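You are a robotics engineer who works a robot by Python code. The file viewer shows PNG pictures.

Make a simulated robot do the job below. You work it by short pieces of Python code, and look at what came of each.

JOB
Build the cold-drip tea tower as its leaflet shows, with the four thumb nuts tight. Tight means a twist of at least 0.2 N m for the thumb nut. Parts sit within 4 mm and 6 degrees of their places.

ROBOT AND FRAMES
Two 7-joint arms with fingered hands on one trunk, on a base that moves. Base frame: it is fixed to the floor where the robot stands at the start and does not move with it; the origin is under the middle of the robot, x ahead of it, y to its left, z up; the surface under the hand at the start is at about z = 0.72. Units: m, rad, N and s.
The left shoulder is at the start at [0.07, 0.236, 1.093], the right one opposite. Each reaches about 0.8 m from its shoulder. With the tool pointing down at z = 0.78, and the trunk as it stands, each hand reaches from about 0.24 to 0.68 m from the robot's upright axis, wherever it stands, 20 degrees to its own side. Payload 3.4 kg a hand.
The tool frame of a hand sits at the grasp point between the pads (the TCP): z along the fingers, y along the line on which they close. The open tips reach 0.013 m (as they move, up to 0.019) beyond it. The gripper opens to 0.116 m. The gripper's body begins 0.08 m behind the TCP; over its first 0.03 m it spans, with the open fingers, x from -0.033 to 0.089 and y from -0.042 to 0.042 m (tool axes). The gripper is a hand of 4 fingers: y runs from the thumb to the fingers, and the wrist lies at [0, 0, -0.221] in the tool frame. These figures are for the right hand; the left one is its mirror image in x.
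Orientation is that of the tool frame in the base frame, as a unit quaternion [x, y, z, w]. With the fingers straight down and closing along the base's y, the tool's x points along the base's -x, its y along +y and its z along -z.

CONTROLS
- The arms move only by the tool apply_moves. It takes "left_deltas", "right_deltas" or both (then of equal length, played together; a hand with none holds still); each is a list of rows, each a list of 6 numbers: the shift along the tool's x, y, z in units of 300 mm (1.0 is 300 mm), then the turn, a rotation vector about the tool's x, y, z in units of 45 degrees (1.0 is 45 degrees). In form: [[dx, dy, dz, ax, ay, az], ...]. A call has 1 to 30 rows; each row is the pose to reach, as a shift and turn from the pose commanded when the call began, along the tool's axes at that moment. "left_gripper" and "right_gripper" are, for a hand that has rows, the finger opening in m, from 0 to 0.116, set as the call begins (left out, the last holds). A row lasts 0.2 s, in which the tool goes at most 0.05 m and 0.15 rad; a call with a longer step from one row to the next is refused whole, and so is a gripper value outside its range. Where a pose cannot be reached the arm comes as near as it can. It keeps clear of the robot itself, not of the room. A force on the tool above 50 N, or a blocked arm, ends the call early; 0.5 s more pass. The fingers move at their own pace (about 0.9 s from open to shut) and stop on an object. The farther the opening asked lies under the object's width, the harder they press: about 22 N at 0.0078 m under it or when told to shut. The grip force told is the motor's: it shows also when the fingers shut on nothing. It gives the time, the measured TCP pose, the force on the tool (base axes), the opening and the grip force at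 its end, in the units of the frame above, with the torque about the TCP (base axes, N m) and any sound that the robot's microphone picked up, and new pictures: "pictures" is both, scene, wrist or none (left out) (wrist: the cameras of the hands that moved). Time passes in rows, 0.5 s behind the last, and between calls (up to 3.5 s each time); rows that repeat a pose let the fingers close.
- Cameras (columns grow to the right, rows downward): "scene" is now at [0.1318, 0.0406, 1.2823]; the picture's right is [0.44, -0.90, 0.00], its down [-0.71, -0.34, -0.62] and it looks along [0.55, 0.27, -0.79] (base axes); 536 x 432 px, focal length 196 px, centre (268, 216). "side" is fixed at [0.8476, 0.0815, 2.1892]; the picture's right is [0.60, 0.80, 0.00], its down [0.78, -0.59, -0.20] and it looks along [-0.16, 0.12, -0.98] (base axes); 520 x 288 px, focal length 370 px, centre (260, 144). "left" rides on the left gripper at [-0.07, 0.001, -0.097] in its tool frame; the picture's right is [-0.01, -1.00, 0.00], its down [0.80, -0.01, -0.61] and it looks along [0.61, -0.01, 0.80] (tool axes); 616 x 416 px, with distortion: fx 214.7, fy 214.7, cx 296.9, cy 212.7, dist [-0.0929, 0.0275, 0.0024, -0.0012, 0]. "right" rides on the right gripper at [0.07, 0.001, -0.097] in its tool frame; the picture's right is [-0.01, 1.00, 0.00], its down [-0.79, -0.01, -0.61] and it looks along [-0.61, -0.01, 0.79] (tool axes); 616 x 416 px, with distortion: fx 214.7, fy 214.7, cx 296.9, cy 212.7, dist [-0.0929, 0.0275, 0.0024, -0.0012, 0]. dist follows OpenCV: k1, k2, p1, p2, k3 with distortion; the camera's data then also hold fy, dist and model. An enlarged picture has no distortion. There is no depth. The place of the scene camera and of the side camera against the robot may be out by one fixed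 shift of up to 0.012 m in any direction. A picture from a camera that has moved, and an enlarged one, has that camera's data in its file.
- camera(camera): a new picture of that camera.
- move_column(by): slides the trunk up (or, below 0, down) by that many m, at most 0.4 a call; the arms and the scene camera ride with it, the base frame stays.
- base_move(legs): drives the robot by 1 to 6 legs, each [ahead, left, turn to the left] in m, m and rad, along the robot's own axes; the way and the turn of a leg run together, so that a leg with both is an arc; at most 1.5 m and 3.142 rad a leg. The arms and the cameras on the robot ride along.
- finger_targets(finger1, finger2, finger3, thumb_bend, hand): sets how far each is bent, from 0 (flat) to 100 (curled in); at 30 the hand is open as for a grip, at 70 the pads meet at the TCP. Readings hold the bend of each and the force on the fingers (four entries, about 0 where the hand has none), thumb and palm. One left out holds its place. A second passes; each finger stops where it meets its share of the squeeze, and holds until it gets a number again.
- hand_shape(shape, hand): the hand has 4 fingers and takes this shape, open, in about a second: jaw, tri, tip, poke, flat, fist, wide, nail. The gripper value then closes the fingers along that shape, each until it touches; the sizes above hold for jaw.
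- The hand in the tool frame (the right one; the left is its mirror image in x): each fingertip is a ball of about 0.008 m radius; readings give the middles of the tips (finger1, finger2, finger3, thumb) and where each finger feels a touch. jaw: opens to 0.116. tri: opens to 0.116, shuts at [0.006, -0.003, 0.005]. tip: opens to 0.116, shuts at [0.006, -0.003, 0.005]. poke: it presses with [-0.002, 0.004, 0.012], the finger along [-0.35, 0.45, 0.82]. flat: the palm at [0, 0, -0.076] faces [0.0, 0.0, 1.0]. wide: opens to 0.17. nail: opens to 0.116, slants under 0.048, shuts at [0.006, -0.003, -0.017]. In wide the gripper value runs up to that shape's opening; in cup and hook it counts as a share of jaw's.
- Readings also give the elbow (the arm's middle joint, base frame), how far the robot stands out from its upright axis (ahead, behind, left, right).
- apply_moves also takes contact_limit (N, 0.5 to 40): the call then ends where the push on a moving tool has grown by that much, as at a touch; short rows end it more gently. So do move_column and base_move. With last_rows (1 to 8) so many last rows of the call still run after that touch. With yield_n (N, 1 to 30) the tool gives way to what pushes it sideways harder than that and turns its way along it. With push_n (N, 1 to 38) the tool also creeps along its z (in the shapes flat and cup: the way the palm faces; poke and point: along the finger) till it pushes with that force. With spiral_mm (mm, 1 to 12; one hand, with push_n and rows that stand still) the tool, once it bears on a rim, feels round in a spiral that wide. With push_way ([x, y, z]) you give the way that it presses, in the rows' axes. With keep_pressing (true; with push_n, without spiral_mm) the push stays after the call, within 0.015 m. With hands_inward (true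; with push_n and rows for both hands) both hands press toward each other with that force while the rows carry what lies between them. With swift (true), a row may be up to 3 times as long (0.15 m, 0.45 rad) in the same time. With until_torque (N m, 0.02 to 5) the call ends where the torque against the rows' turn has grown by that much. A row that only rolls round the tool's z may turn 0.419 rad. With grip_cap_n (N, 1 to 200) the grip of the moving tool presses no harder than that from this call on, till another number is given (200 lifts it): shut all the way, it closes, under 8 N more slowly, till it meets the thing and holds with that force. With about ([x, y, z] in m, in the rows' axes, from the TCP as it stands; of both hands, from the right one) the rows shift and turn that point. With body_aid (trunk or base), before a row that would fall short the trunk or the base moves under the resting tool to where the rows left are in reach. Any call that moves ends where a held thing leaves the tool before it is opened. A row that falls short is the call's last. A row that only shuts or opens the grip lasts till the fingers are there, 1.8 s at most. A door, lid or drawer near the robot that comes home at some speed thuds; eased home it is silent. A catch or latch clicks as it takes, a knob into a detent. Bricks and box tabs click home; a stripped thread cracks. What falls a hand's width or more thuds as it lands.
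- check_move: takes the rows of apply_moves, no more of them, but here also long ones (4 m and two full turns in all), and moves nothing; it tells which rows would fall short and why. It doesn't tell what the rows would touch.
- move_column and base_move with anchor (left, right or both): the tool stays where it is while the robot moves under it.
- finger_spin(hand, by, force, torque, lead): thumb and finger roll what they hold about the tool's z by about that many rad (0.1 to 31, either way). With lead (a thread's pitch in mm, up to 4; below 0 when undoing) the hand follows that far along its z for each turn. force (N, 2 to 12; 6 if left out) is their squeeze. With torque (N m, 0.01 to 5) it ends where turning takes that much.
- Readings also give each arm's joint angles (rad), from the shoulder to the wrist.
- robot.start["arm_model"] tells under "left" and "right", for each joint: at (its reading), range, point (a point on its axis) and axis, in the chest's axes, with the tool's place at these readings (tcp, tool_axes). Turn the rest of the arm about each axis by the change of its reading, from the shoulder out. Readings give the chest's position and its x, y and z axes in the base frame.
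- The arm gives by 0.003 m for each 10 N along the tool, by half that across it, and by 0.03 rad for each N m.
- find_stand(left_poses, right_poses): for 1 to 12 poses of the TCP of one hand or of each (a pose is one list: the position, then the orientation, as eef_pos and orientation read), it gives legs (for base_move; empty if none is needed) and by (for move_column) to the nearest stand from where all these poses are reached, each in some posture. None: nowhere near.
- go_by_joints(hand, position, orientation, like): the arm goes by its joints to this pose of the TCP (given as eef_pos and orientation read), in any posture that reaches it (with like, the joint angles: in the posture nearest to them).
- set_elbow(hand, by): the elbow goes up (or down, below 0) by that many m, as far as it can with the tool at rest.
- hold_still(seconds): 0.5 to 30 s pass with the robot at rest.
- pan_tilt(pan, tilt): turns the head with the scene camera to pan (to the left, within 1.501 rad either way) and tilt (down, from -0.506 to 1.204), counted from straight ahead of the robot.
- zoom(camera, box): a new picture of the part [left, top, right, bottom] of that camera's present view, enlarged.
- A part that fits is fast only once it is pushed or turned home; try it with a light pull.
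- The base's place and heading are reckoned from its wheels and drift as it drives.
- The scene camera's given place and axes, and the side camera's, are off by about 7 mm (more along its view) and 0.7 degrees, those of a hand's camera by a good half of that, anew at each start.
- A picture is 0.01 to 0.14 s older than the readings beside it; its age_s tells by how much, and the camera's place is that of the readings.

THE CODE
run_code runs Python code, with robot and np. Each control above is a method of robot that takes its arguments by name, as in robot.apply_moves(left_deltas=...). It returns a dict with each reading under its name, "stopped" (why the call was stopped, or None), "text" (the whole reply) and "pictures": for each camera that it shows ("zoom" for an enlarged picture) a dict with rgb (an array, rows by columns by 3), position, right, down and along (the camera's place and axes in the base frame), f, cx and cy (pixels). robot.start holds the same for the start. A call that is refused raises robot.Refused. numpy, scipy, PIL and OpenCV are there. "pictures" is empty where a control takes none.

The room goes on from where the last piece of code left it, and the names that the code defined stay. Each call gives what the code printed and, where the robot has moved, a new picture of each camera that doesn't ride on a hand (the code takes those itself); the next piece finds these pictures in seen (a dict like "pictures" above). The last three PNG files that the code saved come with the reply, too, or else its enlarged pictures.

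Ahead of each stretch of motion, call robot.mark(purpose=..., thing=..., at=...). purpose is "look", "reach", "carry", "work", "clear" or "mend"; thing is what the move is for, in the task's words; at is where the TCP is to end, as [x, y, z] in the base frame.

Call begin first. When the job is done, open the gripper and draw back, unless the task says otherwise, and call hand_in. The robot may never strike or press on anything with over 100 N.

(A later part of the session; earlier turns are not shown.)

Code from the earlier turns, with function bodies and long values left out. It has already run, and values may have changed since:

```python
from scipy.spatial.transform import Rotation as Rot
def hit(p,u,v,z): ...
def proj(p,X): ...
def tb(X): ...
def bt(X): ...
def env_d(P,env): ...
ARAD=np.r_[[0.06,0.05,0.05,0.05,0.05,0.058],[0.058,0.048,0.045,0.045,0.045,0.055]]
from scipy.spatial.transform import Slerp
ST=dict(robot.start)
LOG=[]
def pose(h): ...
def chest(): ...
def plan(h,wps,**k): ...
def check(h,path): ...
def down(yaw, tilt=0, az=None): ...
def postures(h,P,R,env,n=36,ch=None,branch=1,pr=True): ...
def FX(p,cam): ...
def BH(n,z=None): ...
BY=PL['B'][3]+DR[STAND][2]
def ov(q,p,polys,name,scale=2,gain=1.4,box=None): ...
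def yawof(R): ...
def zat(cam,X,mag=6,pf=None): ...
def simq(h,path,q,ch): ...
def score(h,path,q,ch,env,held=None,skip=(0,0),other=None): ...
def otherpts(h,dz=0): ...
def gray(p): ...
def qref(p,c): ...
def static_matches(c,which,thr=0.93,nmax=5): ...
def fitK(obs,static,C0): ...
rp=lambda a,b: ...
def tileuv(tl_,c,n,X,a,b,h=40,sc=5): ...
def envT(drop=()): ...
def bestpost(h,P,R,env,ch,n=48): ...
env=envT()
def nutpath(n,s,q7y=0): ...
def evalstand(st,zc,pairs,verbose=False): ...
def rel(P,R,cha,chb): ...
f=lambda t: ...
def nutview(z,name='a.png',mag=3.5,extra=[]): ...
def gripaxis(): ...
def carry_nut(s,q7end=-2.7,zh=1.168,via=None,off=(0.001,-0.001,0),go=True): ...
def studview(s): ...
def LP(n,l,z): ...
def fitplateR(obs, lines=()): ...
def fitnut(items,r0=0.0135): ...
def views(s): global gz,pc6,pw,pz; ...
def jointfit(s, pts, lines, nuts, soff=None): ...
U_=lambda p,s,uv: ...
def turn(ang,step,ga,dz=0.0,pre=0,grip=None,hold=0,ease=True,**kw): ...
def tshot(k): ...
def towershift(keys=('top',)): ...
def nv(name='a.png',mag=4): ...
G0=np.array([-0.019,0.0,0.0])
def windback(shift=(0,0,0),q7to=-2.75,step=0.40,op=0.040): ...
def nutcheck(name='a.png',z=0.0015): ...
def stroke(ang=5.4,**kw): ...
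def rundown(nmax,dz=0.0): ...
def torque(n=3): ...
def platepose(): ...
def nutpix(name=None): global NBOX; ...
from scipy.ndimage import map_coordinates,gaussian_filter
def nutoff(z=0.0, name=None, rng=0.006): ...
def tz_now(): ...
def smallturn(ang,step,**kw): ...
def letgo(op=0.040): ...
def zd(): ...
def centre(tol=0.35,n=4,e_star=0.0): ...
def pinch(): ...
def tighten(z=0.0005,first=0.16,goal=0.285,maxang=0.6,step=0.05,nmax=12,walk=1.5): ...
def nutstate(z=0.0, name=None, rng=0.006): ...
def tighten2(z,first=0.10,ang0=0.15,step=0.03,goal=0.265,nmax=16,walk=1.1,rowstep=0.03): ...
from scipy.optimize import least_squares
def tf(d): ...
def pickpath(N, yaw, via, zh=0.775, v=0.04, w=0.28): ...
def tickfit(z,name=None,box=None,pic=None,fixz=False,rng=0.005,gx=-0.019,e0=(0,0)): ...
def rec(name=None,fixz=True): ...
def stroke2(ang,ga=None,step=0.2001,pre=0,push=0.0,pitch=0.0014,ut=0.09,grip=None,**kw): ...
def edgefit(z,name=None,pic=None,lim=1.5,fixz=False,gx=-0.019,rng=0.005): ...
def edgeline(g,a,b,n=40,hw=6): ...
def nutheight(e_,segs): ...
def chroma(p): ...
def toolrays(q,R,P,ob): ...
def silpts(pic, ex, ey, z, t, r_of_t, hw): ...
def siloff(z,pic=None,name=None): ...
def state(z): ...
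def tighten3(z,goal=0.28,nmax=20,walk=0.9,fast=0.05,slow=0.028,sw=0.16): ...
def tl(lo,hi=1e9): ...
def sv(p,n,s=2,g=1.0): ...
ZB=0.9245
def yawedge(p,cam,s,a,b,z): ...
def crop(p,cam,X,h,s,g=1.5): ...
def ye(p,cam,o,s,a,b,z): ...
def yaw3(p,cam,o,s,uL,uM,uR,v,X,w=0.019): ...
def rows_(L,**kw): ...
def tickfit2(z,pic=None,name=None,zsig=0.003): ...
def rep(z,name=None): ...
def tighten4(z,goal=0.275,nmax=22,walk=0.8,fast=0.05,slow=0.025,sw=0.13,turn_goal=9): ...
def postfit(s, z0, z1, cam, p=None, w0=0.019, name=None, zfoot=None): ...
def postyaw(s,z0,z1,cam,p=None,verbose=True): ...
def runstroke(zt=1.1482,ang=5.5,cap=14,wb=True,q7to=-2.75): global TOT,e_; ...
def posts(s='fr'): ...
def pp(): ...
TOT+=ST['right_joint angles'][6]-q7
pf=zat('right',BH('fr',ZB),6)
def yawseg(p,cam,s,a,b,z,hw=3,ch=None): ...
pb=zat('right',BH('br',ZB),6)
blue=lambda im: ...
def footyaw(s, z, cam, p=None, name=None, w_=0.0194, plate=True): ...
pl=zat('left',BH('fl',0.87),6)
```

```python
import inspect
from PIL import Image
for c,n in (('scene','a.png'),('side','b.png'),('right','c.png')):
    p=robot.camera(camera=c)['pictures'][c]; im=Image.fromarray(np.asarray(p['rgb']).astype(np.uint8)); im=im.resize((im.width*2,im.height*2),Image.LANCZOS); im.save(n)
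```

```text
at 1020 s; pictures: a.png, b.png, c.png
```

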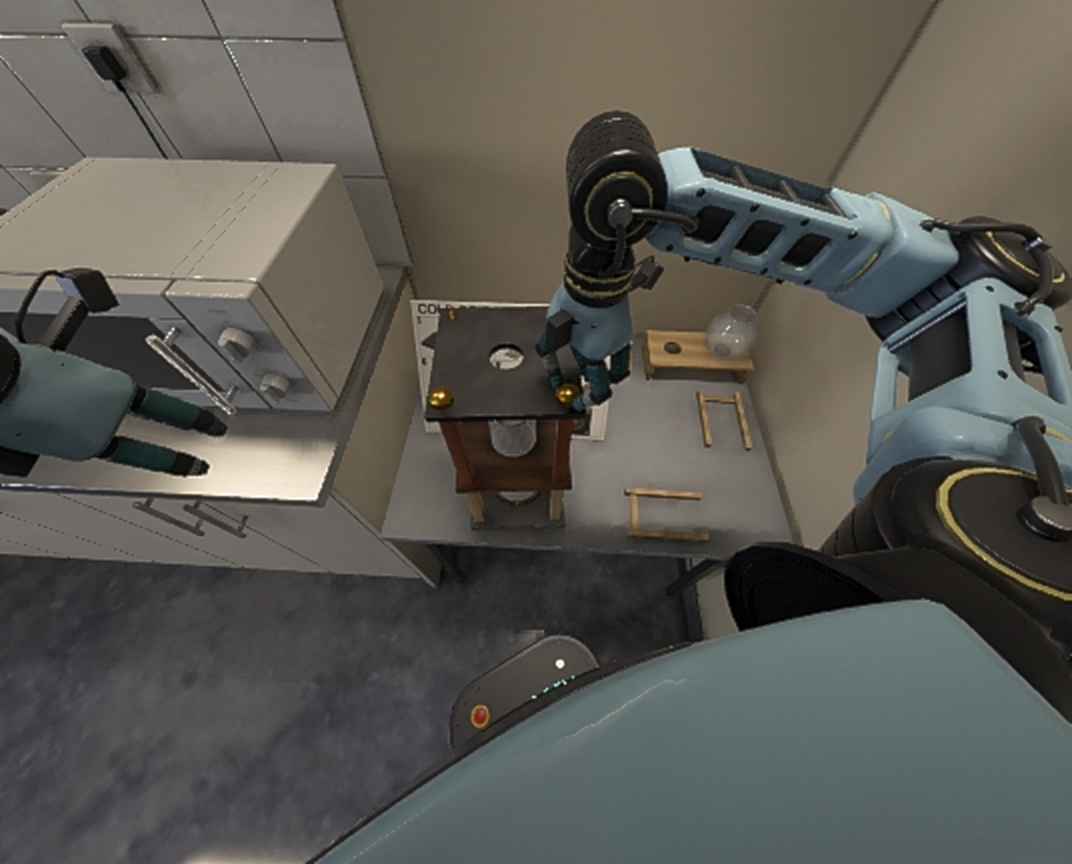

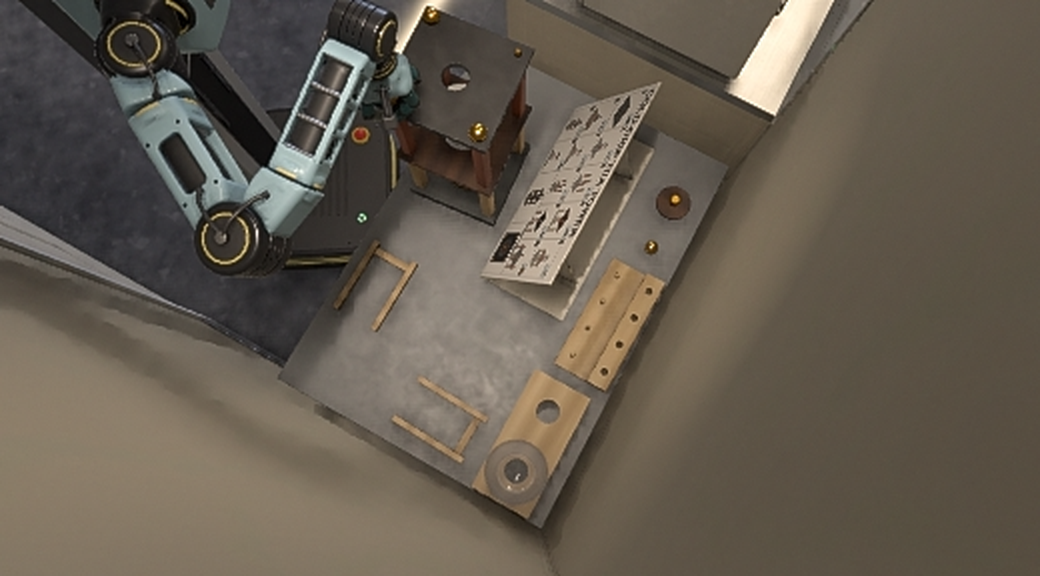

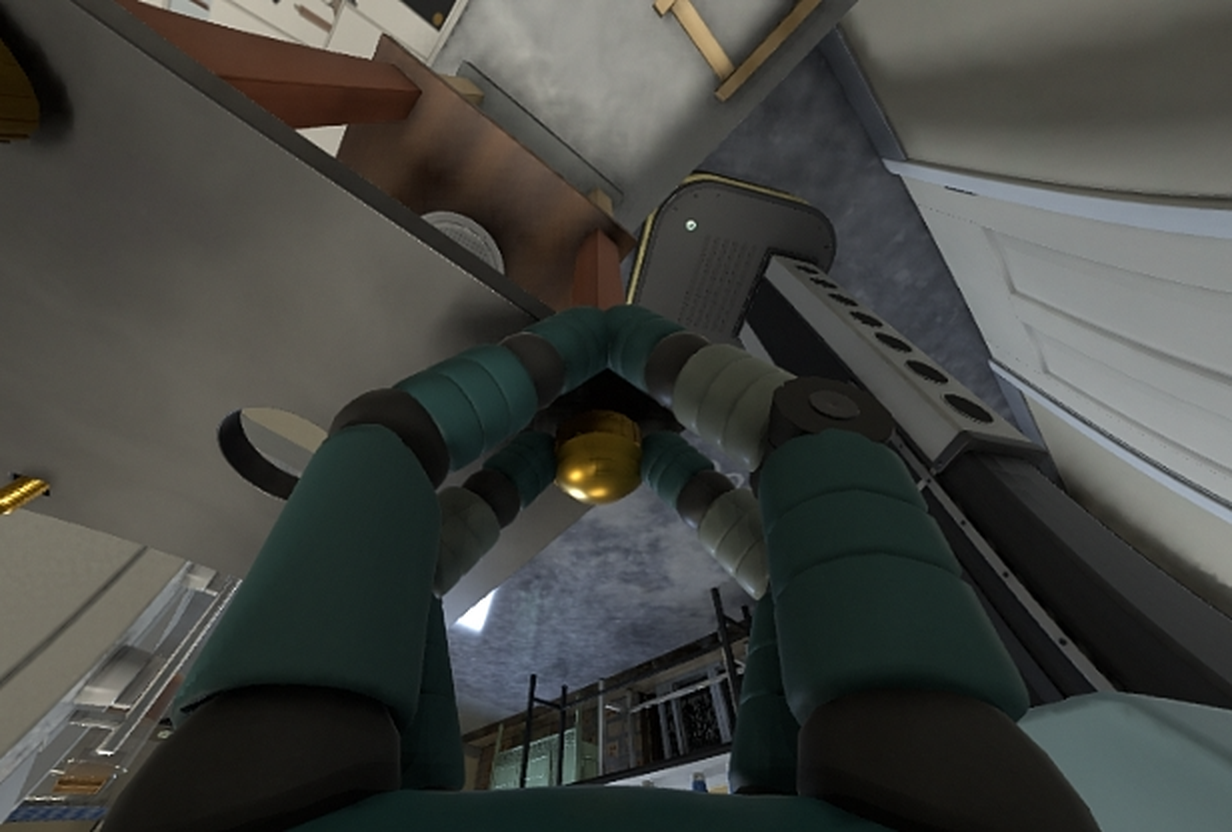

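```python
tl(960)
for s,z,cam in (('fr',ZB,'side'),('fr',ZB,'scene'),('fr',ZB,'right'),('br',ZB,'side'),('br',ZB,'right'),('fl',ZB,'scene'),('fr',0.748,'side'),('br',0.748,'side'),('fr',0.748,'scene'),('fl',0.748,'scene')):
    try: print(s,z,cam,footyaw(s,z,cam))
    except Exception as e: print(s,z,cam,'x',e)
```

```text
962.9 z 1.1462 q7 -2.721 ff [18.5, 18.7] Ftool [ 0.5 -0.4  0.9] T at nut [-0.01  0.02  0.01] zaxis [-0.006  0.003] [[-0.0176, 0.0132, 0.0045], [-0.0183, -0.0135, 0.0036]]
968.3 z 1.1481 q7 -0.529 ff [18.7, 19.2] Ftool [-1.8 -0.8  2.2] T at nut [-0.03  0.   -0.03] zaxis [-0.004  0.007] [[-0.0171, 0.0125, 0.0036], [-0.0194, -0.0131, 0.0039]]
969.0 z 1.1474 q7 -0.618 ff [18.9, 19.4] Ftool [ 0.7 -0.2  1.7] T at nut [ 0.02 -0.03  0.02] zaxis [-0.005  0.004] [[-0.0182, 0.013, 0.0037], [-0.0191, -0.0132, 0.0033]]
969.8 z 1.1466 q7 -0.709 ff [19.0, 19.5] Ftool [-0.7 -0.8  1.4] T at nut [-0.   -0.01  0.03] zaxis [0.   0.01] [[-0.0178, 0.0128, 0.0039], [-0.0189, -0.0138, 0.0036]]
970.7 z 1.1471 q7 -0.803 ff [18.8, 19.6] Ftool [-0.4  0.2  0.9] T at nut [-0.01  0.01  0.03] zaxis [0.001 0.008] [[-0.0179, 0.0126, 0.0045], [-0.0193, -0.0127, 0.0043]]
971.6 z 1.1467 q7 -0.899 ff [18.9, 19.6] Ftool [-0.  -0.2  1.9] T at nut [ 0.   -0.02  0.05] zaxis [-0.002  0.006] [[-0.0183, 0.0131, 0.004], [-0.0187, -0.0129, 0.0045]]
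972.3 z 1.1480 q7 -0.991 ff [19.1, 19.4] Ftool [-0.2 -0.4  1.3] T at nut [-0.04  0.05  0.03] zaxis [-0.001  0.007] [[-0.0179, 0.0131, 0.0044], [-0.0193, -0.0127, 0.0045]]
974.0 z 1.1466 q7 -0.628 ff [19.5, 20.1] Ftool [-1.9 -0.1 -3.5] T at nut [-0.02 -0.01 -0.01] zaxis [-0.003  0.001] [[-0.018, 0.0138, 0.0039], [-0.0189, -0.013, 0.005]]
975.7 z 1.1456 q7 -0.347 ff [20.4, 20.8] Ftool [-0. -1. -6.] T at nut [-0.   -0.01 -0.02] zaxis [-0.006  0.004] [[-0.0175, 0.013, 0.0037], [-0.0184, -0.0127, 0.0039]]
977.8 z 1.1458 q7 -0.599 ff [20.5, 20.6] Ftool [-1.6 -0.5 -3. ] T at nut [-0.01 -0.04 -0.  ] zaxis [0.001 0.003] [[-0.018, 0.0142, 0.0038], [-0.02, -0.0128, 0.0042]]
979.6 z 1.1466 q7 -0.517 ff [20.5, 20.8] Ftool [-1.8 -0.6 -1.2] T at nut [-0.04 -0.01  0.02] zaxis [-0.005  0.002] [[-0.0181, 0.0143, 0.004], [-0.0188, -0.0124, 0.0039]]
982.5 z 1.1477 q7 0.323 ff [0.0, 0.1] Ftool [ 0.3 -0.4  0.1] T at nut [-0.02  0.01 -0.03] zaxis [-0.005  0.008] []
983.1 z 1.1503 q7 0.326 ff [0.0, 0.0] Ftool [ 0.2 -0.2 -0.2] T at nut [-0.01  0.01  0.02] zaxis [-0.005  0.008] []
988.8 z 1.1500 q7 0.328 ff [18.3, 18.4] Ftool [1.1 0.3 1.6] T at nut [-0.02 -0.04 -0.03] zaxis [-0.005  0.008] [[-0.0205, 0.0127, 0.0043], [-0.0202, -0.013, 0.0048]]
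990.4 z 1.1479 q7 0.330 ff [18.8, 18.8] Ftool [ 1.  -0.1 -2.8] T at nut [-0.03 -0.01 -0.  ] zaxis [-0.006  0.006] [[-0.0201, 0.0131, 0.0044], [-0.0193, -0.0128, 0.0049]]
999.5 z 1.1481 q7 0.883 ff [20.1, 19.1] Ftool [ 1.2  0.9 -6.9] T at nut [ 0.01  0.02 -0.04] zaxis [-0.011  0.008] [[-0.02, 0.0127, 0.0044], [-0.0196, -0.0133, 0.0021]]
1007.9 z 1.1498 q7 0.515 ff [17.6, 18.4] Ftool [1.4 0.2 1. ] T at nut [-0.01  0.04  0.09] zaxis [-0.006  0.002] [[-0.0199, 0.0122, 0.0037], [-0.0199, -0.0131, 0.0038]]
1015.2 z 1.1498 q7 0.878 ff [0.1, 0.1] Ftool [ 0.2  0.1 -0.4] T at nut [ 0.03 -0.03 -0.06] zaxis [-0.003  0.005] []
1019.7 z 1.1470 q7 0.873 ff [20.9, 20.9] Ftool [ 1.1 -0.4 -6.3] T at nut [ 0.   -0.01 -0.04] zaxis [-0.007  0.004] [[-0.019, 0.0142, 0.0036], [-0.0181, -0.0126, 0.0045]]
fr 0.9245 side [(-5.1, 0.155), (-3.6, 0.042)]
fr 0.9245 scene [(-4.5, 0.034), (-5.8, 0.091)]
fr 0.9245 right [(-6.3, 0.048), (-4.5, 0.016)]
br 0.9245 side [(-7.1, 0.055), (-6.3, 0.033)]
br 0.9245 right [(-6.3, 0.089), (-7.1, 0.011)]
fl 0.9245 scene [(-3.4, 0.125), (-5.3, 0.051)]
fr 0.748 side [(-2.5, 0.047), (-1.0, 0.124)]
br 0.748 side [(-4.1, 0.039), (-3.5, 0.039)]
fr 0.748 scene [(-3.2, 0.002), (-2.8, 0.037)]
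fl 0.748 scene [(-2.9, 0.03), (-3.1, 0.034)]
at 1020 s; pictures: 1885_zoom.png, 1887_zoom.png, 1889_zoom.png
```

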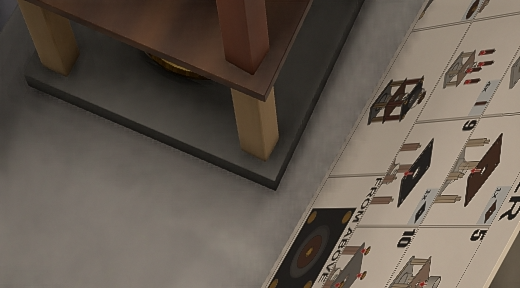

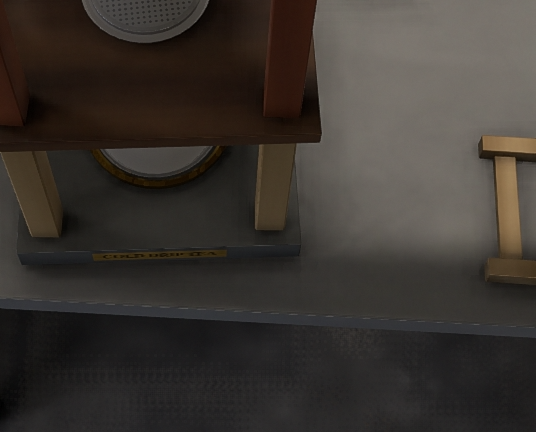

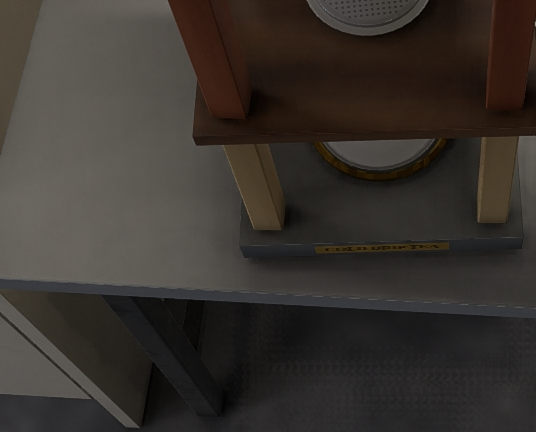

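```python
PLf,RLf=pose('left'); print(tb(PLf),yawof(RLf),RLf[:,2]); qL=np.array(ST['left_joint angles'])
envL={k:v for k,v in env.items() if k!='post_fr'}
oth=otherpts('right')
for tilt in (np.pi/2,1.4,1.2):
  for zg in (1.02,):
    Rg=down(BY-0.08,tilt); Pg=BH('fr',zg)-Rg[:,2]*0.005
    pre=Pg-Rg[:,2]*0.06
    for mid in ([0.24,0.27,1.10],):
        Rm=Slerp([0,1],Rot.from_matrix([RLf,Rg]))(0.6).as_matrix()
        path=plan('left',[(bt(mid),Rm),(pre-Rg[:,2]*0.02+Rz(BY)@[0,0.01,0],Rg),(pre,Rg),(Pg,Rg)])
        print(tilt,len(path),score('left',path,qL,chest(),envL,other=oth)); print(check('left',path))
postures('left',Pg,down(BY-0.08,np.pi/2),envL,n=18);
```

```text
[0.2643 0.4268 1.2056] 0.2314946804117451 [ 0.2666  0.0568 -0.9621]
1.5707963267948966 16 ({'arm': 0.173, 'hand': 0.06, 'mar': -1.438, 'self': -0.05, 'err': 0.0, 'other': 0.084}, array([ 0.5512, -0.0248, -1.7749,  1.5413, -4.2093,  1.1929,  0.1192]))
left hand would fall short: row 4, 5, 6, 7, 8, 9, 10, 11, 12, 13, 14, 15, 16 (row 4: joint 4 at its end (1 is at the shoulder); short by 0.023 m and 0.087 rad; another posture of the arm reaches the last pose; with body_aid the robot looks for a place from which the rows are in reach)
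1.4 15 ({'arm': 0.156, 'hand': 0.049, 'mar': -1.109, 'self': -0.061, 'err': 0.0, 'other': 0.065}, array([ 0.677 , -0.0351, -1.8078,  1.6585, -3.8856,  1.276 ,  0.0026]))
left hand would fall short: row 4, 5, 6, 7, 8, 9, 10, 11, 12, 13, 14, 15 (row 4: joint 4 at its end (1 is at the shoulder); short by 0.033 m and 0.122 rad; another posture of the arm reaches the last pose; with body_aid the robot looks for a place from which the rows are in reach)
1.2 14 ({'arm': 0.136, 'hand': 0.03, 'mar': -0.699, 'self': -0.066, 'err': 0.0, 'other': 0.042}, array([ 0.8495, -0.075 , -1.8227,  1.7409, -3.5065,  1.3731, -0.0497]))
left hand would fall short: row 4, 5, 6, 7, 8, 9, 10, 11, 12, 13, 14 (row 4: joint 4 at its end (1 is at the shoulder); short by 0.033 m and 0.105 rad; another posture of the arm reaches the last pose; with body_aid the robot looks for a place from which the rows are in reach)
[-0.35 -0.24 -0.94  1.55  1.02  0.36  0.14] E [-0.12  0.2   1.06] clr 0.172 kplate self -0.030 mar 0.17
[-0.13 -0.11 -1.14  1.55  1.43  0.58 -0.03] E [-0.09  0.25  1.04] clr 0.172 kplate self -0.011 mar 0.29
[ 0.11 -0.03 -1.36  1.55  1.7   0.81 -0.03] E [-0.05  0.3   1.04] clr 0.172 kplate self 0.001 mar 0.38
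[ 0.36 -0.   -1.6   1.55  1.92  1.04  0.03] E [-0.    0.34  1.06] clr 0.172 kplate self 0.004 mar 0.40
[ 0.62 -0.04 -1.83  1.55  2.13  1.24  0.15] E [0.05 0.36 1.09] clr 0.172 kplate self 0.005 mar 0.36
[ 0.85 -0.13 -2.05  1.55  2.36  1.43  0.29] E [0.1  0.36 1.13] clr 0.172 kplate self 0.011 mar 0.27
[ 1.07 -0.27 -2.25  1.55  2.61  1.57  0.48] E [0.13 0.34 1.17] clr 0.163 kplate self 0.017 mar 0.13
at 1020 s; pictures: scene, side
```

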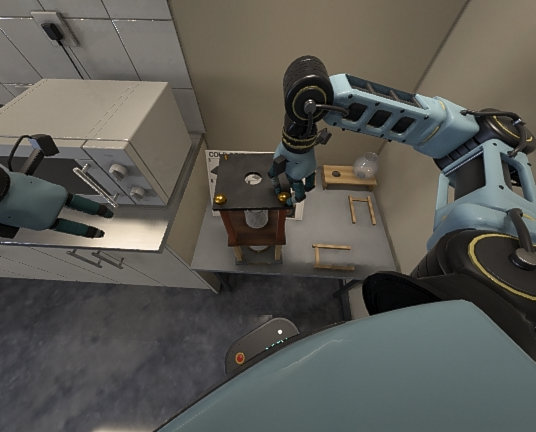

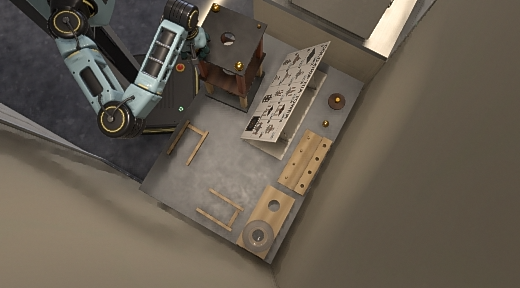

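```python
print([(j['range']) for j in robot.start['arm_model']['right']['joints']] if 'joints' in robot.start['arm_model']['right'] else robot.start['arm_model']['right'])
PRt,RRt=pose('right'); print(tb(PRt),yawof(RRt)); qR=np.array(ST['right_joint angles'])
for s in ('fr','br'):
  envR={k:v for k,v in env.items() if k!='post_'+s}
  for tilt in (np.pi/2,1.3):
    for nm,yaw in (('cam up',BY+np.pi/2+np.pi),('cam down',BY+np.pi/2)):
        Rg=down(yaw,tilt,BY+np.pi/2); Pg=BH(s,1.03)-Rg[:,2]*0.005
        print(s,tilt,nm,'camz',(Rg@[0.07,0,-0.097])[2].round(3)); postures('right',Pg,Rg,envR,n=18)
```

```text
{'at': [1.88705, -0.07976, -1.25926, 0.97372, -1.45595, 1.97659, 2.69776], 'range': [[-1.15192, 2.96706], [-0.40143, 2.56563], [-2.56563, 2.56563], [0.03491, 2.51327], [-2.86234, 2.86234], [-2.00713, 2.00713], [-3.00197, 3.00197]], 'point': [[0.0676, -0.1712, -0.0001], [0.0676, -0.2381, -0.0002], [0.1452, -0.2316, 0.0254], [0.3217, -0.1893, 0.0929], [0.385, -0.1222, 0.1347], [0.4662, 0.0488, 0.2168], [0.4664, 0.049, 0.1618]], 'axis': [[0.0, -1.0, -0.0018], [0.3132, 0.0017, -0.9497], [0.9467, 0.0791, 0.3123], [-0.2749, -0.3072, 0.9111], [0.3933, 0.8287, 0.3981], [-0.9031, 0.4295, -0.0019], [0.0034, 0.0026, -1.0]], 'slides': [False, False, False, False, False, False, False], 'tcp': [0.4669, 0.0494, -0.0046], 'tool_axes': [[-1.0, 0.0001, -0.0034], [0.0001, 1.0, 0.0026], [0.0034, 0.0026, -1.0]]}
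[0.3986 0.0648 1.147 ] 2.742879981442113
fr 1.5707963267948966 cam up camz 0.07
[ 1.23  1.47 -2.25  1.88  0.56  0.98  1.87] E [ 0.32 -0.3   1.28] clr 0.067 rightwall self 0.182 mar 0.32
[-0.59  1.32 -0.25  1.88  0.15  0.89  2.18] E [ 0.27 -0.33  1.24] clr 0.042 rightwall self 0.178 mar 0.56
[-0.67  1.03  0.02  1.88 -0.29  0.91  2.53] E [ 0.21 -0.33  1.18] clr 0.042 rightwall self 0.161 mar 0.48
[-0.63  0.73  0.17  1.88 -0.68  1.04  2.81] E [ 0.16 -0.3   1.13] clr 0.067 rightwall self 0.132 mar 0.19
fr 1.5707963267948966 cam down camz -0.07
[-0.43  0.17  0.47  1.88 -1.24  1.48 -0.01] E [ 0.1  -0.19  1.06] clr 0.169 kplate self 0.056 mar 0.53
[-0.27 -0.08  0.65  1.88 -1.46  1.74  0.05] E [ 0.1  -0.12  1.04] clr 0.169 kplate self 0.018 mar 0.27
[-0.07 -0.29  0.87  1.88 -1.68  2.01  0.05] E [ 0.12 -0.04  1.04] clr 0.154 kplate self -0.014 mar 0.00
[ 1.23  1.47 -2.25  1.88  0.56  0.98 -1.27] E [ 0.32 -0.3   1.28] clr 0.067 rightwall self 0.182 mar 0.32
[-0.59  1.32 -0.25  1.88  0.15  0.89 -0.96] E [ 0.27 -0.33  1.24] clr 0.042 rightwall self 0.178 mar 0.56
[-0.67  1.03  0.02  1.88 -0.29  0.91 -0.62] E [ 0.21 -0.33  1.18] clr 0.042 rightwall self 0.161 mar 0.48
[-0.63  0.73  0.17  1.88 -0.68  1.04 -0.33] E [ 0.16 -0.3   1.13] clr 0.067 rightwall self 0.132 mar 0.52
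[-0.54  0.45  0.31  1.88 -0.99  1.23 -0.13] E [ 0.12 -0.25  1.09] clr 0.115 rightwall self 0.096 mar 0.61
fr 1.3 cam up camz 0.093
[-0.4   0.14  0.52  2.08 -1.54  1.54 -2.92] E [ 0.1  -0.18  1.06] clr 0.145 kplate self 0.051 mar 0.08
[-0.23 -0.12  0.68  2.08 -1.74  1.82 -2.94] E [ 0.1  -0.1   1.04] clr 0.145 kplate self 0.011 mar 0.06
[-1.07  1.31  0.35  2.08 -0.22  0.63  2.58] E [ 0.25 -0.34  1.26] clr 0.027 rightwall self 0.180 mar 0.08
[-0.82  1.01  0.28  2.08 -0.73  0.76  2.98] E [ 0.2  -0.34  1.2 ] clr 0.031 rightwall self 0.162 mar 0.02
[-0.55  0.42  0.41  2.08 -1.33  1.26 -2.96] E [ 0.12 -0.25  1.09] clr 0.117 rightwall self 0.093 mar 0.04
[-1.07  2.54 -0.35  2.08  1.39  1.33  1.46] E [ 0.41 -0.12  1.4 ] clr 0.145 kplate self 0.127 mar 0.02
[-0.94  2.24 -0.29  2.08  1.15  1.06  1.55] E [ 0.39 -0.2   1.39] clr 0.145 kplate self 0.153 mar 0.22
[-0.76  1.94 -0.29  2.08  0.83  0.81  1.74] E [ 0.35 -0.27  1.36] clr 0.099 rightwall self 0.175 mar 0.40
[ 0.03  1.66 -0.91  2.08  0.37  0.65  2.1 ] E [ 0.3  -0.32  1.32] clr 0.051 rightwall self 0.185 mar 0.43
fr 1.3 cam down camz -0.042
[-0.4   0.14  0.52  2.08 -1.54  1.54  0.22] E [ 0.1  -0.18  1.06] clr 0.145 kplate self 0.051 mar 0.43
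[-0.23 -0.12  0.68  2.08 -1.74  1.82  0.2 ] E [ 0.1  -0.1   1.04] clr 0.145 kplate self 0.011 mar 0.18
[-1.07  1.31  0.35  2.08 -0.22  0.63 -0.56] E [ 0.25 -0.34  1.26] clr 0.027 rightwall self 0.180 mar 0.08
[-0.82  1.01  0.28  2.08 -0.73  0.76 -0.16] E [ 0.2  -0.34  1.2 ] clr 0.031 rightwall self 0.162 mar 0.33
[-0.68  0.71  0.33  2.08 -1.08  0.99  0.07] E [ 0.15 -0.31  1.14] clr 0.062 rightwall self 0.131 mar 0.43
[-0.55  0.42  0.41  2.08 -1.33  1.26  0.18] E [ 0.12 -0.25  1.09] clr 0.117 rightwall self 0.093 mar 0.43
[-1.07  2.54 -0.35  2.08  1.39  1.33 -1.68] E [ 0.41 -0.12  1.4 ] clr 0.145 kplate self 0.127 mar 0.02
[-0.94  2.24 -0.29  2.08  1.15  1.06 -1.59] E [ 0.39 -0.2   1.39] clr 0.145 kplate self 0.153 mar 0.22
[-0.76  1.94 -0.29  2.08  0.83  0.81 -1.4 ] E [ 0.35 -0.27  1.36] clr 0.099 rightwall self 0.175 mar 0.40
[ 0.03  1.66 -0.91  2.08  0.37  0.65 -1.04] E [ 0.3  -0.32  1.32] clr 0.051 rightwall self 0.185 mar 0.43
br 1.5707963267948966 cam up camz 0.07
[ 1.21  1.16 -2.07  1.28  0.57  1.2   2.22] E [ 0.37 -0.24  1.25] clr 0.132 rightwall self 0.165 mar 0.49
[ 0.64  1.19 -1.27  1.28  0.2   1.13  2.42] E [ 0.34 -0.26  1.22] clr 0.112 rightwall self 0.166 mar 0.59
[ 0.23  1.06 -0.63  1.28 -0.19  1.12  2.63] E [ 0.31 -0.26  1.17] clr 0.109 rightwall self 0.158 mar 0.37
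[ 0.07  0.86 -0.23  1.28 -0.55  1.2   2.83] E [ 0.29 -0.24  1.13] clr 0.124 rightwall self 0.142 mar 0.17
[ 0.05  0.64  0.06  1.28 -0.89  1.33  2.99] E [ 0.27 -0.21  1.1 ] clr 0.148 leaflet self 0.119 mar 0.01
br 1.5707963267948966 cam down camz -0.07
[ 0.1   0.43  0.31  1.28 -1.19  1.5  -0.05] E [ 0.25 -0.17  1.07] clr 0.148 leaflet self 0.093 mar 0.51
[ 0.19  0.23  0.56  1.28 -1.48  1.69 -0.01] E [ 0.25 -0.12  1.06] clr 0.148 leaflet self 0.067 mar 0.32
[ 0.33  0.06  0.81  1.28 -1.77  1.89 -0.02] E [ 0.26 -0.07  1.06] clr 0.113 kplate self 0.043 mar 0.12
[ 1.21  1.16 -2.07  1.28  0.57  1.2  -0.93] E [ 0.37 -0.24  1.25] clr 0.132 rightwall self 0.165 mar 0.49
[ 0.64  1.19 -1.27  1.28  0.2   1.13 -0.73] E [ 0.34 -0.26  1.22] clr 0.112 rightwall self 0.166 mar 0.88
[ 0.23  1.06 -0.63  1.28 -0.19  1.12 -0.51] E [ 0.31 -0.26  1.17] clr 0.109 rightwall self 0.158 mar 0.88
[ 0.07  0.86 -0.23  1.28 -0.55  1.2  -0.31] E [ 0.29 -0.24  1.13] clr 0.124 rightwall self 0.142 mar 0.81
[ 0.05  0.64  0.06  1.28 -0.89  1.33 -0.15] E [ 0.27 -0.21  1.1 ] clr 0.148 leaflet self 0.119 mar 0.68
br 1.3 cam up camz 0.093
[ 0.1   0.41  0.37  1.48 -1.51  1.53 -2.97] E [ 0.25 -0.17  1.07] clr 0.145 kplate self 0.091 mar 0.03
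[ 0.21  0.19  0.59  1.48 -1.78  1.75 -2.98] E [ 0.25 -0.11  1.06] clr 0.135 kplate self 0.061 mar 0.02
[1.69 0.13 2.49 1.48 1.9  1.85 1.96] E [0.4  0.   1.32] clr 0.107 kplate self 0.090 mar 0.08
[ 1.55  1.27 -2.29  1.48  0.32  0.91  2.41] E [ 0.36 -0.26  1.29] clr 0.111 rightwall self 0.173 mar 0.28
[ 0.63  1.31 -1.15  1.48 -0.13  0.88  2.7 ] E [ 0.34 -0.28  1.24] clr 0.090 rightwall self 0.175 mar 0.30
[ 0.12  1.13 -0.42  1.48 -0.56  0.96  2.96] E [ 0.31 -0.28  1.19] clr 0.090 rightwall self 0.166 mar 0.04
br 1.3 cam down camz -0.042
[ 0.1   0.41  0.37  1.48 -1.51  1.53  0.17] E [ 0.25 -0.17  1.07] clr 0.145 kplate self 0.091 mar 0.48
[ 0.21  0.19  0.59  1.48 -1.78  1.75  0.16] E [ 0.25 -0.11  1.06] clr 0.135 kplate self 0.061 mar 0.26
[ 0.37  0.    0.82  1.48 -2.07  1.96  0.08] E [ 0.26 -0.05  1.07] clr 0.093 kplate self 0.033 mar 0.05
[ 1.69  0.13  2.49  1.48  1.9   1.85 -1.18] E [0.4  0.   1.32] clr 0.107 kplate self 0.090 mar 0.08
[ 1.55  1.27 -2.29  1.48  0.32  0.91 -0.73] E [ 0.36 -0.26  1.29] clr 0.111 rightwall self 0.173 mar 0.28
[ 0.63  1.31 -1.15  1.48 -0.13  0.88 -0.44] E [ 0.34 -0.28  1.24] clr 0.090 rightwall self 0.175 mar 1.03
[ 0.12  1.13 -0.42  1.48 -0.56  0.96 -0.18] E [ 0.31 -0.28  1.19] clr 0.090 rightwall self 0.166 mar 1.03
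[ 0.    0.89 -0.07  1.48 -0.92  1.11  0.01] E [ 0.28 -0.26  1.14] clr 0.110 rightwall self 0.147 mar 0.90
[ 0.02  0.65  0.16  1.48 -1.23  1.31  0.13] E [ 0.26 -0.22  1.1 ] clr 0.145 kplate self 0.121 mar 0.70
at 1020 s; pictures: none, as the robot has not moved
```

```python
P,R=pose('right'); robot.mark(purpose='work',thing='front-right thumb nut',at=[float(v) for v in P])
q7=ST['right_joint angles'][6]; stroke2(0.8,step=0.1,pitch=0.0009,ut=0.08); TOT+=ST['right_joint angles'][6]-q7
d=rep(0.0005,name='a.png'); print(TOT,yawof(pose('right')[1]))
for s,z,cam in (('fr',ZB,'side'),('fr',ZB,'scene'),('fr',ZB,'right'),('fr',0.748,'scene')):
    try: print(s,z,cam,footyaw(s,z,cam))
    except Exception as e: print(s,z,cam,'x',e)
print(towershift(('top','base')))
```

```text
t 1021.9 q7 0.87->1.70 axis moved [-0.0002 -0.      0.0003] z 1.1473 F [0.1, -1.2, 6.2] tz 0.067 ff [21.7, 21.3] None []
t 1021.9 z 1.1473 q7 1.703 Ftool [ 1.1  0.4 -6.2] tz 0.067 grip 22.4 ff [21.7, 21.3] touch [[-0.0192, 0.0141, 0.0037], [-0.0181, -0.0129, 0.0042]] tips [[-0.0189, 0.0176, 0.0035], [-0.0188, -0.0171, 0.004]] {'e': array([-1.5 ,  0.49]), 'z': 0.00205, 'n': 9, 'rms': 0.91, 'ph': 0.113, 'pt': -0.135} 
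25.044999999999995 1.950594107977957
fr 0.9245 side [(-4.3, 0.102), (-3.9, 0.068)]
fr 0.9245 scene [(-3.7, 0.067), (-5.6, 0.089)]
fr 0.9245 right [(-5.3, 0.087)]
fr 0.748 scene [(-3.4, 0.01), (-2.1, 0.002)]
{'ctr': [0.2, 1.2], 'base': [-0.0, -0.0]}
at 1022 s; pictures: scene, side, a.png
```

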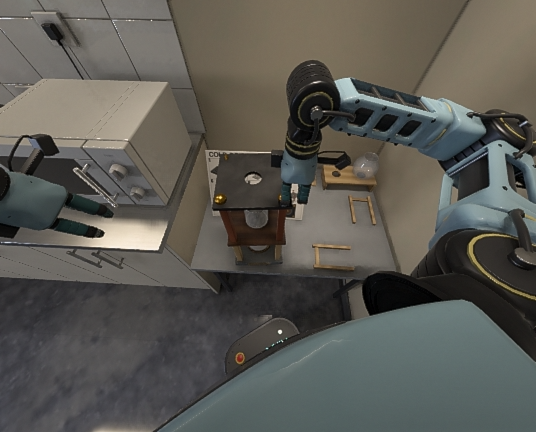

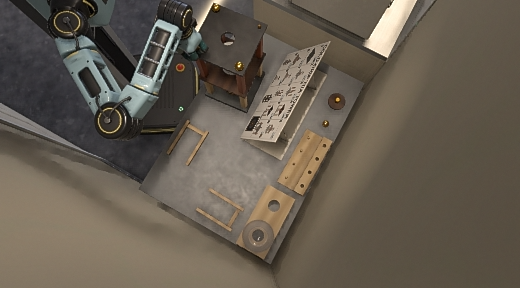

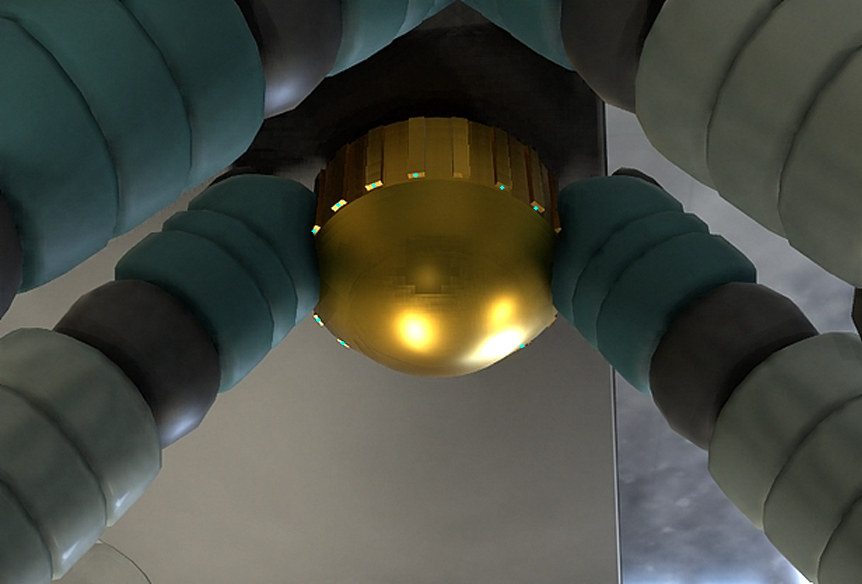

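```python
def frpost():
    a=footyaw('fr',ZB,'side'); b=footyaw('fr',ZB,'scene'); return [v[0] for v in a+b]
print(siloff(0.0008), tf(tickfit(0.0008,fixz=True)))
q7=ST['right_joint angles'][6]
print(tighten4(0.0008,goal=0.13,nmax=6,fast=0.07,slow=0.05,walk=1.2)); TOT+=ST['right_joint angles'][6]-q7
print(frpost(),TOT,yawof(pose('right')[1])); d=rep(0.0008,name='a.png')
```

```text
(array([-0.12,  0.95]), 0.71) {'e': array([-0.39,  0.68]), 'z': 0.0008, 'n': 8, 'rms': 1.36, 'ph': 0.097, 'pt': -0.152}
  q7 1.780 tz 0.100 turned 0.075 slip 0.003 pt 0.165 e [-0.35  0.66] 1.16 F [ 1.4 -0.1 -6.1] ff [21.9, 21.3]  
  q7 1.854 tz 0.121 turned 0.142 slip -0.003 pt 0.159 e [-0.32  0.7 ] 1.08 F [ 2.   1.  -6.2] ff [22.0, 21.3]  
  q7 1.930 tz 0.116 turned 0.212 slip -0.003 pt 0.159 e [-0.38  0.66] 1.02 F [ 1.2 -0.6 -5.6] ff [21.9, 21.6]  
  q7 2.004 tz 0.162 turned 0.271 slip -0.006 pt 0.156 e [-0.15  0.66] 1.15 F [ 2.5  0.9 -4.2] ff [22.0, 21.2]  
('goal', np.float64(0.13263627411967838))
[-5.2, -4.4, -3.4, -2.9] 25.345999999999993 1.6740263159288844
t 1025.1 z 1.1477 q7 2.004 Ftool [ 2.5  0.9 -4.2] tz 0.162 grip 22.0 ff [22.0, 21.2] touch [[-0.0193, 0.0138, 0.0043], [-0.0184, -0.0117, 0.0043]] tips [[-0.0187, 0.0183, 0.0044], [-0.0188, -0.0171, 0.004]] {'e': array([-0.79,  0.65]), 'z': 0.00159, 'n': 12, 'rms': 0.4, 'ph': 0.055, 'pt': -0.156}
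at 1025 s; pictures: scene, side, a.png
```

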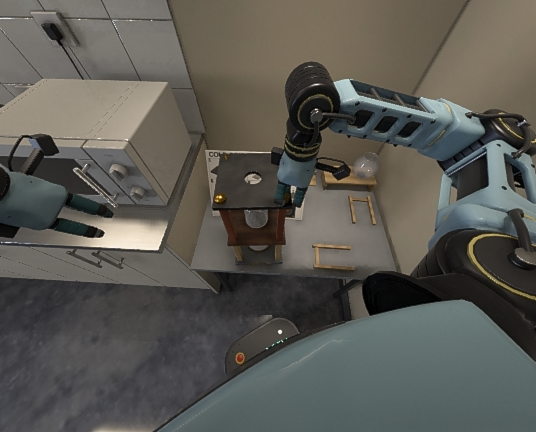

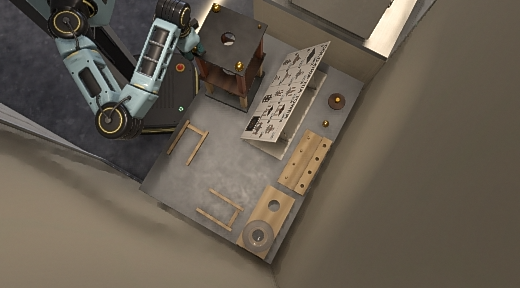

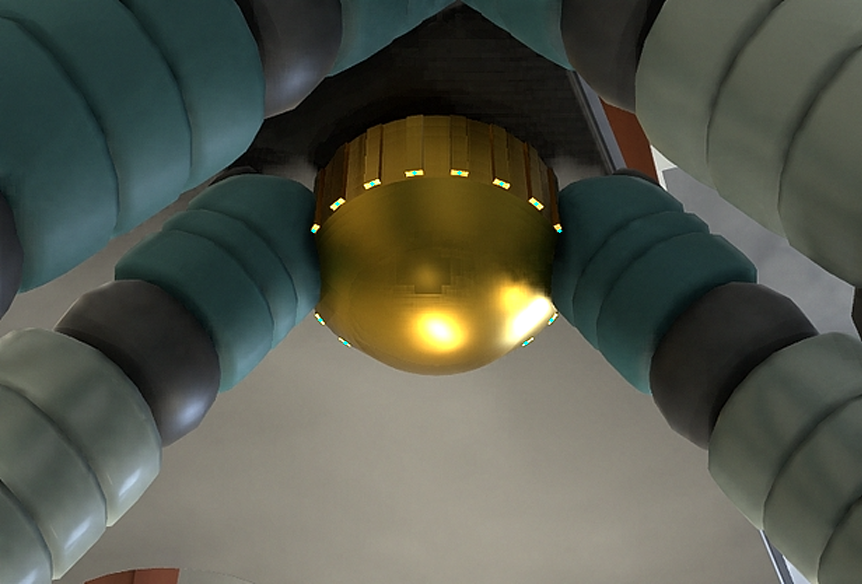

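```python
q7=ST['right_joint angles'][6]
print(tighten4(0.001,goal=0.26,nmax=8,fast=0.05,slow=0.035,sw=0.17,walk=0.7)); TOT+=ST['right_joint angles'][6]-q7
print(frpost(),TOT,yawof(pose('right')[1])); d=rep(0.001,name='a.png')
```

```text
q7 2.054 tz 0.200 turned 0.048 slip -0.007 pt 0.149 e [-0.49  0.75] 0.93 F [ 0.9  1.1 -5.8] ff [22.3, 21.4]  
  q7 2.093 tz 0.135 turned 0.066 slip -0.023 pt 0.133 e [-0.79  0.78] 1.09 F [ 0.8  0.5 -5.2] ff [22.4, 21.7]  
  q7 2.150 tz -0.010 turned 0.057 slip -0.086 pt 0.070 e [-2.99  0.71] 1.0 F [ 2.6  1.1 -5.6] ff [20.4, 19.2]  
('walk', np.float64(0.2000554287073849))
[-4.9, -7.5, -3.5, -1.6] 25.491999999999994 1.5311822379776432
t 1027.8 z 1.1469 q7 2.150 Ftool [ 2.6  1.1 -5.6] tz -0.010 grip 22.6 ff [20.4, 19.2] touch [[-0.018, 0.0138, 0.0038], [-0.0196, -0.0119, 0.0035]] tips [[-0.0196, 0.017, 0.0043], [-0.0188, -0.0171, 0.004]] {'e': array([-2.85,  0.64]), 'z': 0.00082, 'n': 11, 'rms': 0.6, 'ph': 0.114, 'pt': 0.075}
at 1028 s; pictures: scene, side, a.png
```

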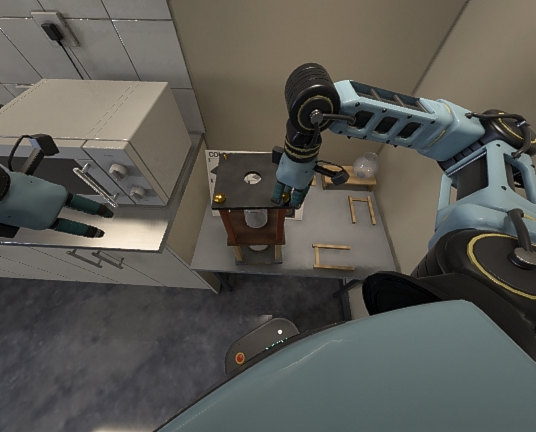

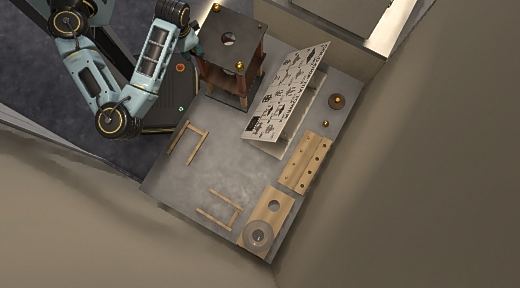

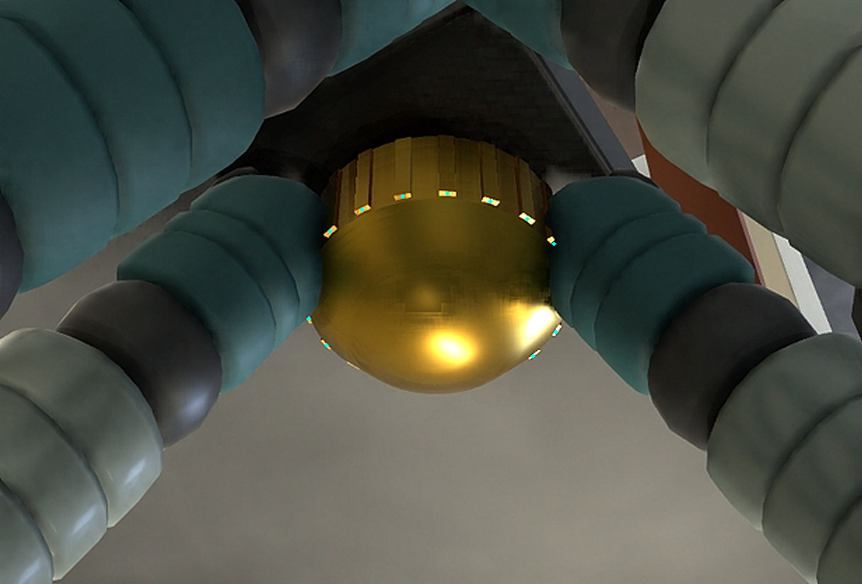

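```python
P,R=pose('right'); FRS=dict(yaw=yawof(R),pt=0.075,ph=0.114,P=P.copy(),R=R.copy())
AXfr=P+R@(G0+[-0.0029-0.00075,0.0006,0]); print('fr axis',AXfr,BH('fr'))
for s in LOG:
    if 'right_eef_pos' in s and s['right_finger forces'][1]>15 and 1.14<s['right_eef_pos'][2]<1.155:
        R_=Rot.from_quat(s['right_orientation']).as_matrix(); a=np.array(s['right_eef_pos'])+R_@G0
        for n in ('fl','br','fr'):
            if np.linalg.norm(a[:2]-BH(n)[:2])<0.02: globals().setdefault('_ax',{}).setdefault(n,[]).append((s['clock'],*(a[:2]-BH(n)[:2])*1000))
for n,v in _ax.items(): v=np.array(v); print(n,len(v),np.median(v[:,1:],0).round(1),np.median(v[-12:,1:],0).round(1))
_ax={}
envR={k:v for k,v in env.items() if k not in('post_br',)}
def sidepose(s,yawoff,zg=1.04,off=(0,0)):
    Rg=down(BY+np.pi/2+yawoff,np.pi/2); return BH(s,zg)+np.r_[off,0]-Rg[:,2]*0.005,Rg
Pg,Rg=sidepose('br',np.radians(-6.8))
Lb=Rz(BY)[:,1]; Fa=Rz(BY)[:,0]
wp=[(P+[0,0,0.035],R),(P+[0,0,0.03]-Lb*0.06+Fa*0.04,down(BY+np.pi/2-0.35,0.45,BY+np.pi/2)),(Pg-Rg[:,2]*0.075+[0,0,0.03]-Fa*0.02,down(BY+np.pi/2-0.14,1.3)),(Pg-Rg[:,2]*0.04,Rg)]
path=plan('right',wp); print(len(path),score('right',path,ST['right_joint angles'],chest(),env)); print(check('right',path))
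for p_,R_ in path: print(tb(p_).round(3),R_[:,2].round(2))
```

```text
fr axis [0.3177 0.2345 1.1471] [0.3171 0.233  0.7478]
fl 23 [ 0.2 -0.7] [ 0.  -0.3]
br 50 [ 0.4 -1.2] [ 0.8 -1.5]
fr 24 [ 1.5 -0.2] [ 1.1 -0.3]
16 ({'arm': 0.011, 'hand': 0.059, 'mar': 0.157, 'self': 0.157, 'err': 0.0}, array([ 1.3687,  1.3062, -2.2738,  1.4332,  0.6659,  1.1591, -1.02  ]))
every row is in reach
[0.377 0.06  1.169] [-0.    0.01 -1.  ]
[0.379 0.057 1.182] [-0.03  0.07 -1.  ]
[0.388 0.042 1.181] [-0.08  0.17 -0.98]
[0.402 0.022 1.18 ] [-0.13  0.26 -0.96]
[0.416 0.007 1.178] [-0.19  0.35 -0.92]
[0.429 0.    1.174] [-0.22  0.44 -0.87]
[ 0.442 -0.003  1.166] [-0.24  0.54 -0.81]
[ 0.456 -0.005  1.152] [-0.26  0.63 -0.74]
[ 0.47  -0.006  1.136] [-0.28  0.7  -0.65]
[ 0.483 -0.004  1.118] [-0.3   0.77 -0.56]
[ 0.495 -0.001  1.1  ] [-0.32  0.83 -0.46]
[0.505 0.004 1.082] [-0.33  0.87 -0.36]
[0.513 0.011 1.068] [-0.35  0.9  -0.25]
[0.522 0.025 1.054] [-0.37  0.92 -0.13]
[0.53  0.039 1.045] [-0.38  0.93 -0.04]
[0.533 0.046 1.04 ] [-0.38  0.93 -0.  ]
at 1028 s; pictures: scene, side
```

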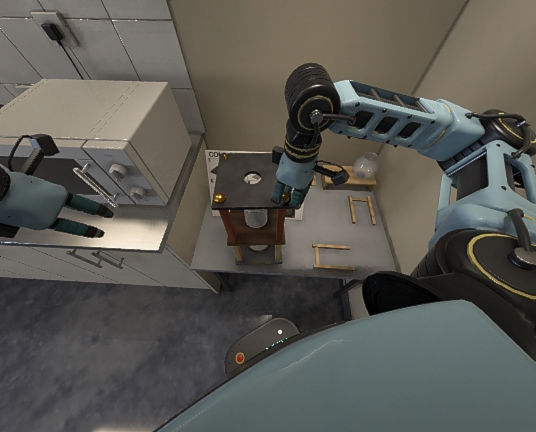

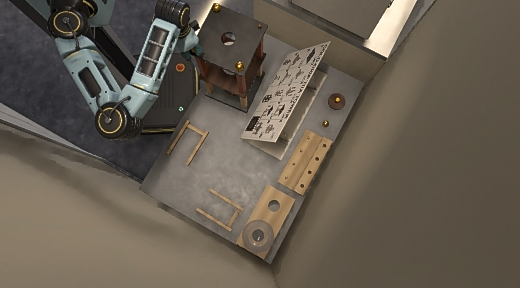

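```python
def elb(h,path,q=None,ch=None):
    S=simq(h,path,ST[h+'_joint angles'] if q is None else q,ch or chest())
    for (p_,R_),(qq,A,e) in zip(path,S):
        d=env_d(tb(A),env)-ARAD[:,None]; print(tb(p_).round(3),qq.round(2),'E',tb(A[5]).round(2),'clr %.3f'%d.min(),list(env)[np.argmin(d.min(0))])
wp=[(P+[0,0,0.035],R),(P+[0,0,0.038]-Lb*0.035+Fa*0.10,down(BY+np.pi/2-0.35,0.1,BY+np.pi/2)),(Pg-Rg[:,2]*0.07+[0,0,0.10]+Fa*0.0,down(BY+np.pi/2-0.2,0.6,BY+np.pi/2-0.1)),(Pg-Rg[:,2]*0.06+[0,0,0.02],down(BY+np.pi/2-0.14,1.3)),(Pg-Rg[:,2]*0.04,Rg)]
path=plan('right',wp); print(len(path),score('right',path,ST['right_joint angles'],chest(),env)); elb('right',path); print(tb(np.array(ST['right_elbow'])))
```

```text
17 ({'arm': 0.038, 'hand': 0.051, 'mar': 0.153, 'self': 0.157, 'err': 0.0}, array([ 0.8833,  1.3561, -1.6704,  1.4332,  0.4799,  1.098 , -0.9153]))
[0.377 0.06  1.17 ] [ 1.38  1.17 -1.07  2.3  -1.41  1.85  2.16] E [ 0.38 -0.23  1.3 ] clr 0.135 rightwall
[0.398 0.055 1.184] [ 1.39  1.21 -1.04  2.24 -1.39  1.85  2.  ] E [ 0.38 -0.24  1.3 ] clr 0.127 rightwall
[0.436 0.045 1.185] [ 1.37  1.24 -1.03  2.13 -1.43  1.83  1.8 ] E [ 0.37 -0.25  1.3 ] clr 0.118 rightwall
[0.473 0.035 1.185] [ 1.36  1.26 -1.03  2.01 -1.45  1.82  1.6 ] E [ 0.37 -0.25  1.3 ] clr 0.115 rightwall
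[0.495 0.028 1.182] [ 1.32  1.34 -1.02  1.97 -1.43  1.69  1.43] E [ 0.36 -0.27  1.31] clr 0.097 rightwall
[0.512 0.022 1.172] [ 1.26  1.43 -1.02  1.94 -1.37  1.53  1.28] E [ 0.34 -0.29  1.31] clr 0.079 rightwall
[0.524 0.018 1.158] [ 1.2   1.52 -1.04  1.92 -1.29  1.36  1.11] E [ 0.32 -0.3   1.31] clr 0.064 rightwall
[0.531 0.016 1.144] [ 1.14  1.58 -1.09  1.9  -1.18  1.19  0.94] E [ 0.31 -0.31  1.32] clr 0.054 rightwall
[0.532 0.017 1.131] [ 1.1   1.64 -1.15  1.9  -1.04  1.03  0.77] E [ 0.3  -0.32  1.32] clr 0.045 rightwall
[0.532 0.018 1.117] [ 1.07  1.69 -1.24  1.89 -0.87  0.88  0.56] E [ 0.29 -0.33  1.32] clr 0.040 rightwall
[0.532 0.02  1.101] [ 1.05  1.7  -1.34  1.87 -0.64  0.77  0.29] E [ 0.29 -0.33  1.32] clr 0.038 rightwall
[0.532 0.021 1.086] [ 1.05  1.68 -1.45  1.82 -0.37  0.73 -0.03] E [ 0.29 -0.33  1.32] clr 0.040 rightwall
[0.532 0.024 1.071] [ 1.04  1.64 -1.56  1.75 -0.09  0.75 -0.34] E [ 0.3  -0.32  1.31] clr 0.044 rightwall
[0.532 0.027 1.059] [ 1.    1.57 -1.63  1.66  0.15  0.83 -0.61] E [ 0.31 -0.32  1.3 ] clr 0.053 rightwall
[0.533 0.034 1.049] [ 0.95  1.48 -1.66  1.56  0.34  0.95 -0.79] E [ 0.32 -0.3   1.28] clr 0.066 rightwall
[0.533 0.042 1.043] [ 0.9   1.4  -1.67  1.48  0.44  1.05 -0.88] E [ 0.33 -0.29  1.26] clr 0.079 rightwall
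[0.533 0.046 1.04 ] [ 0.88  1.36 -1.67  1.43  0.48  1.1  -0.92] E [ 0.34 -0.28  1.26] clr 0.085 rightwall
[ 0.3799 -0.2411  1.2944]
at 1028 s; pictures: none, as the robot has not moved
```

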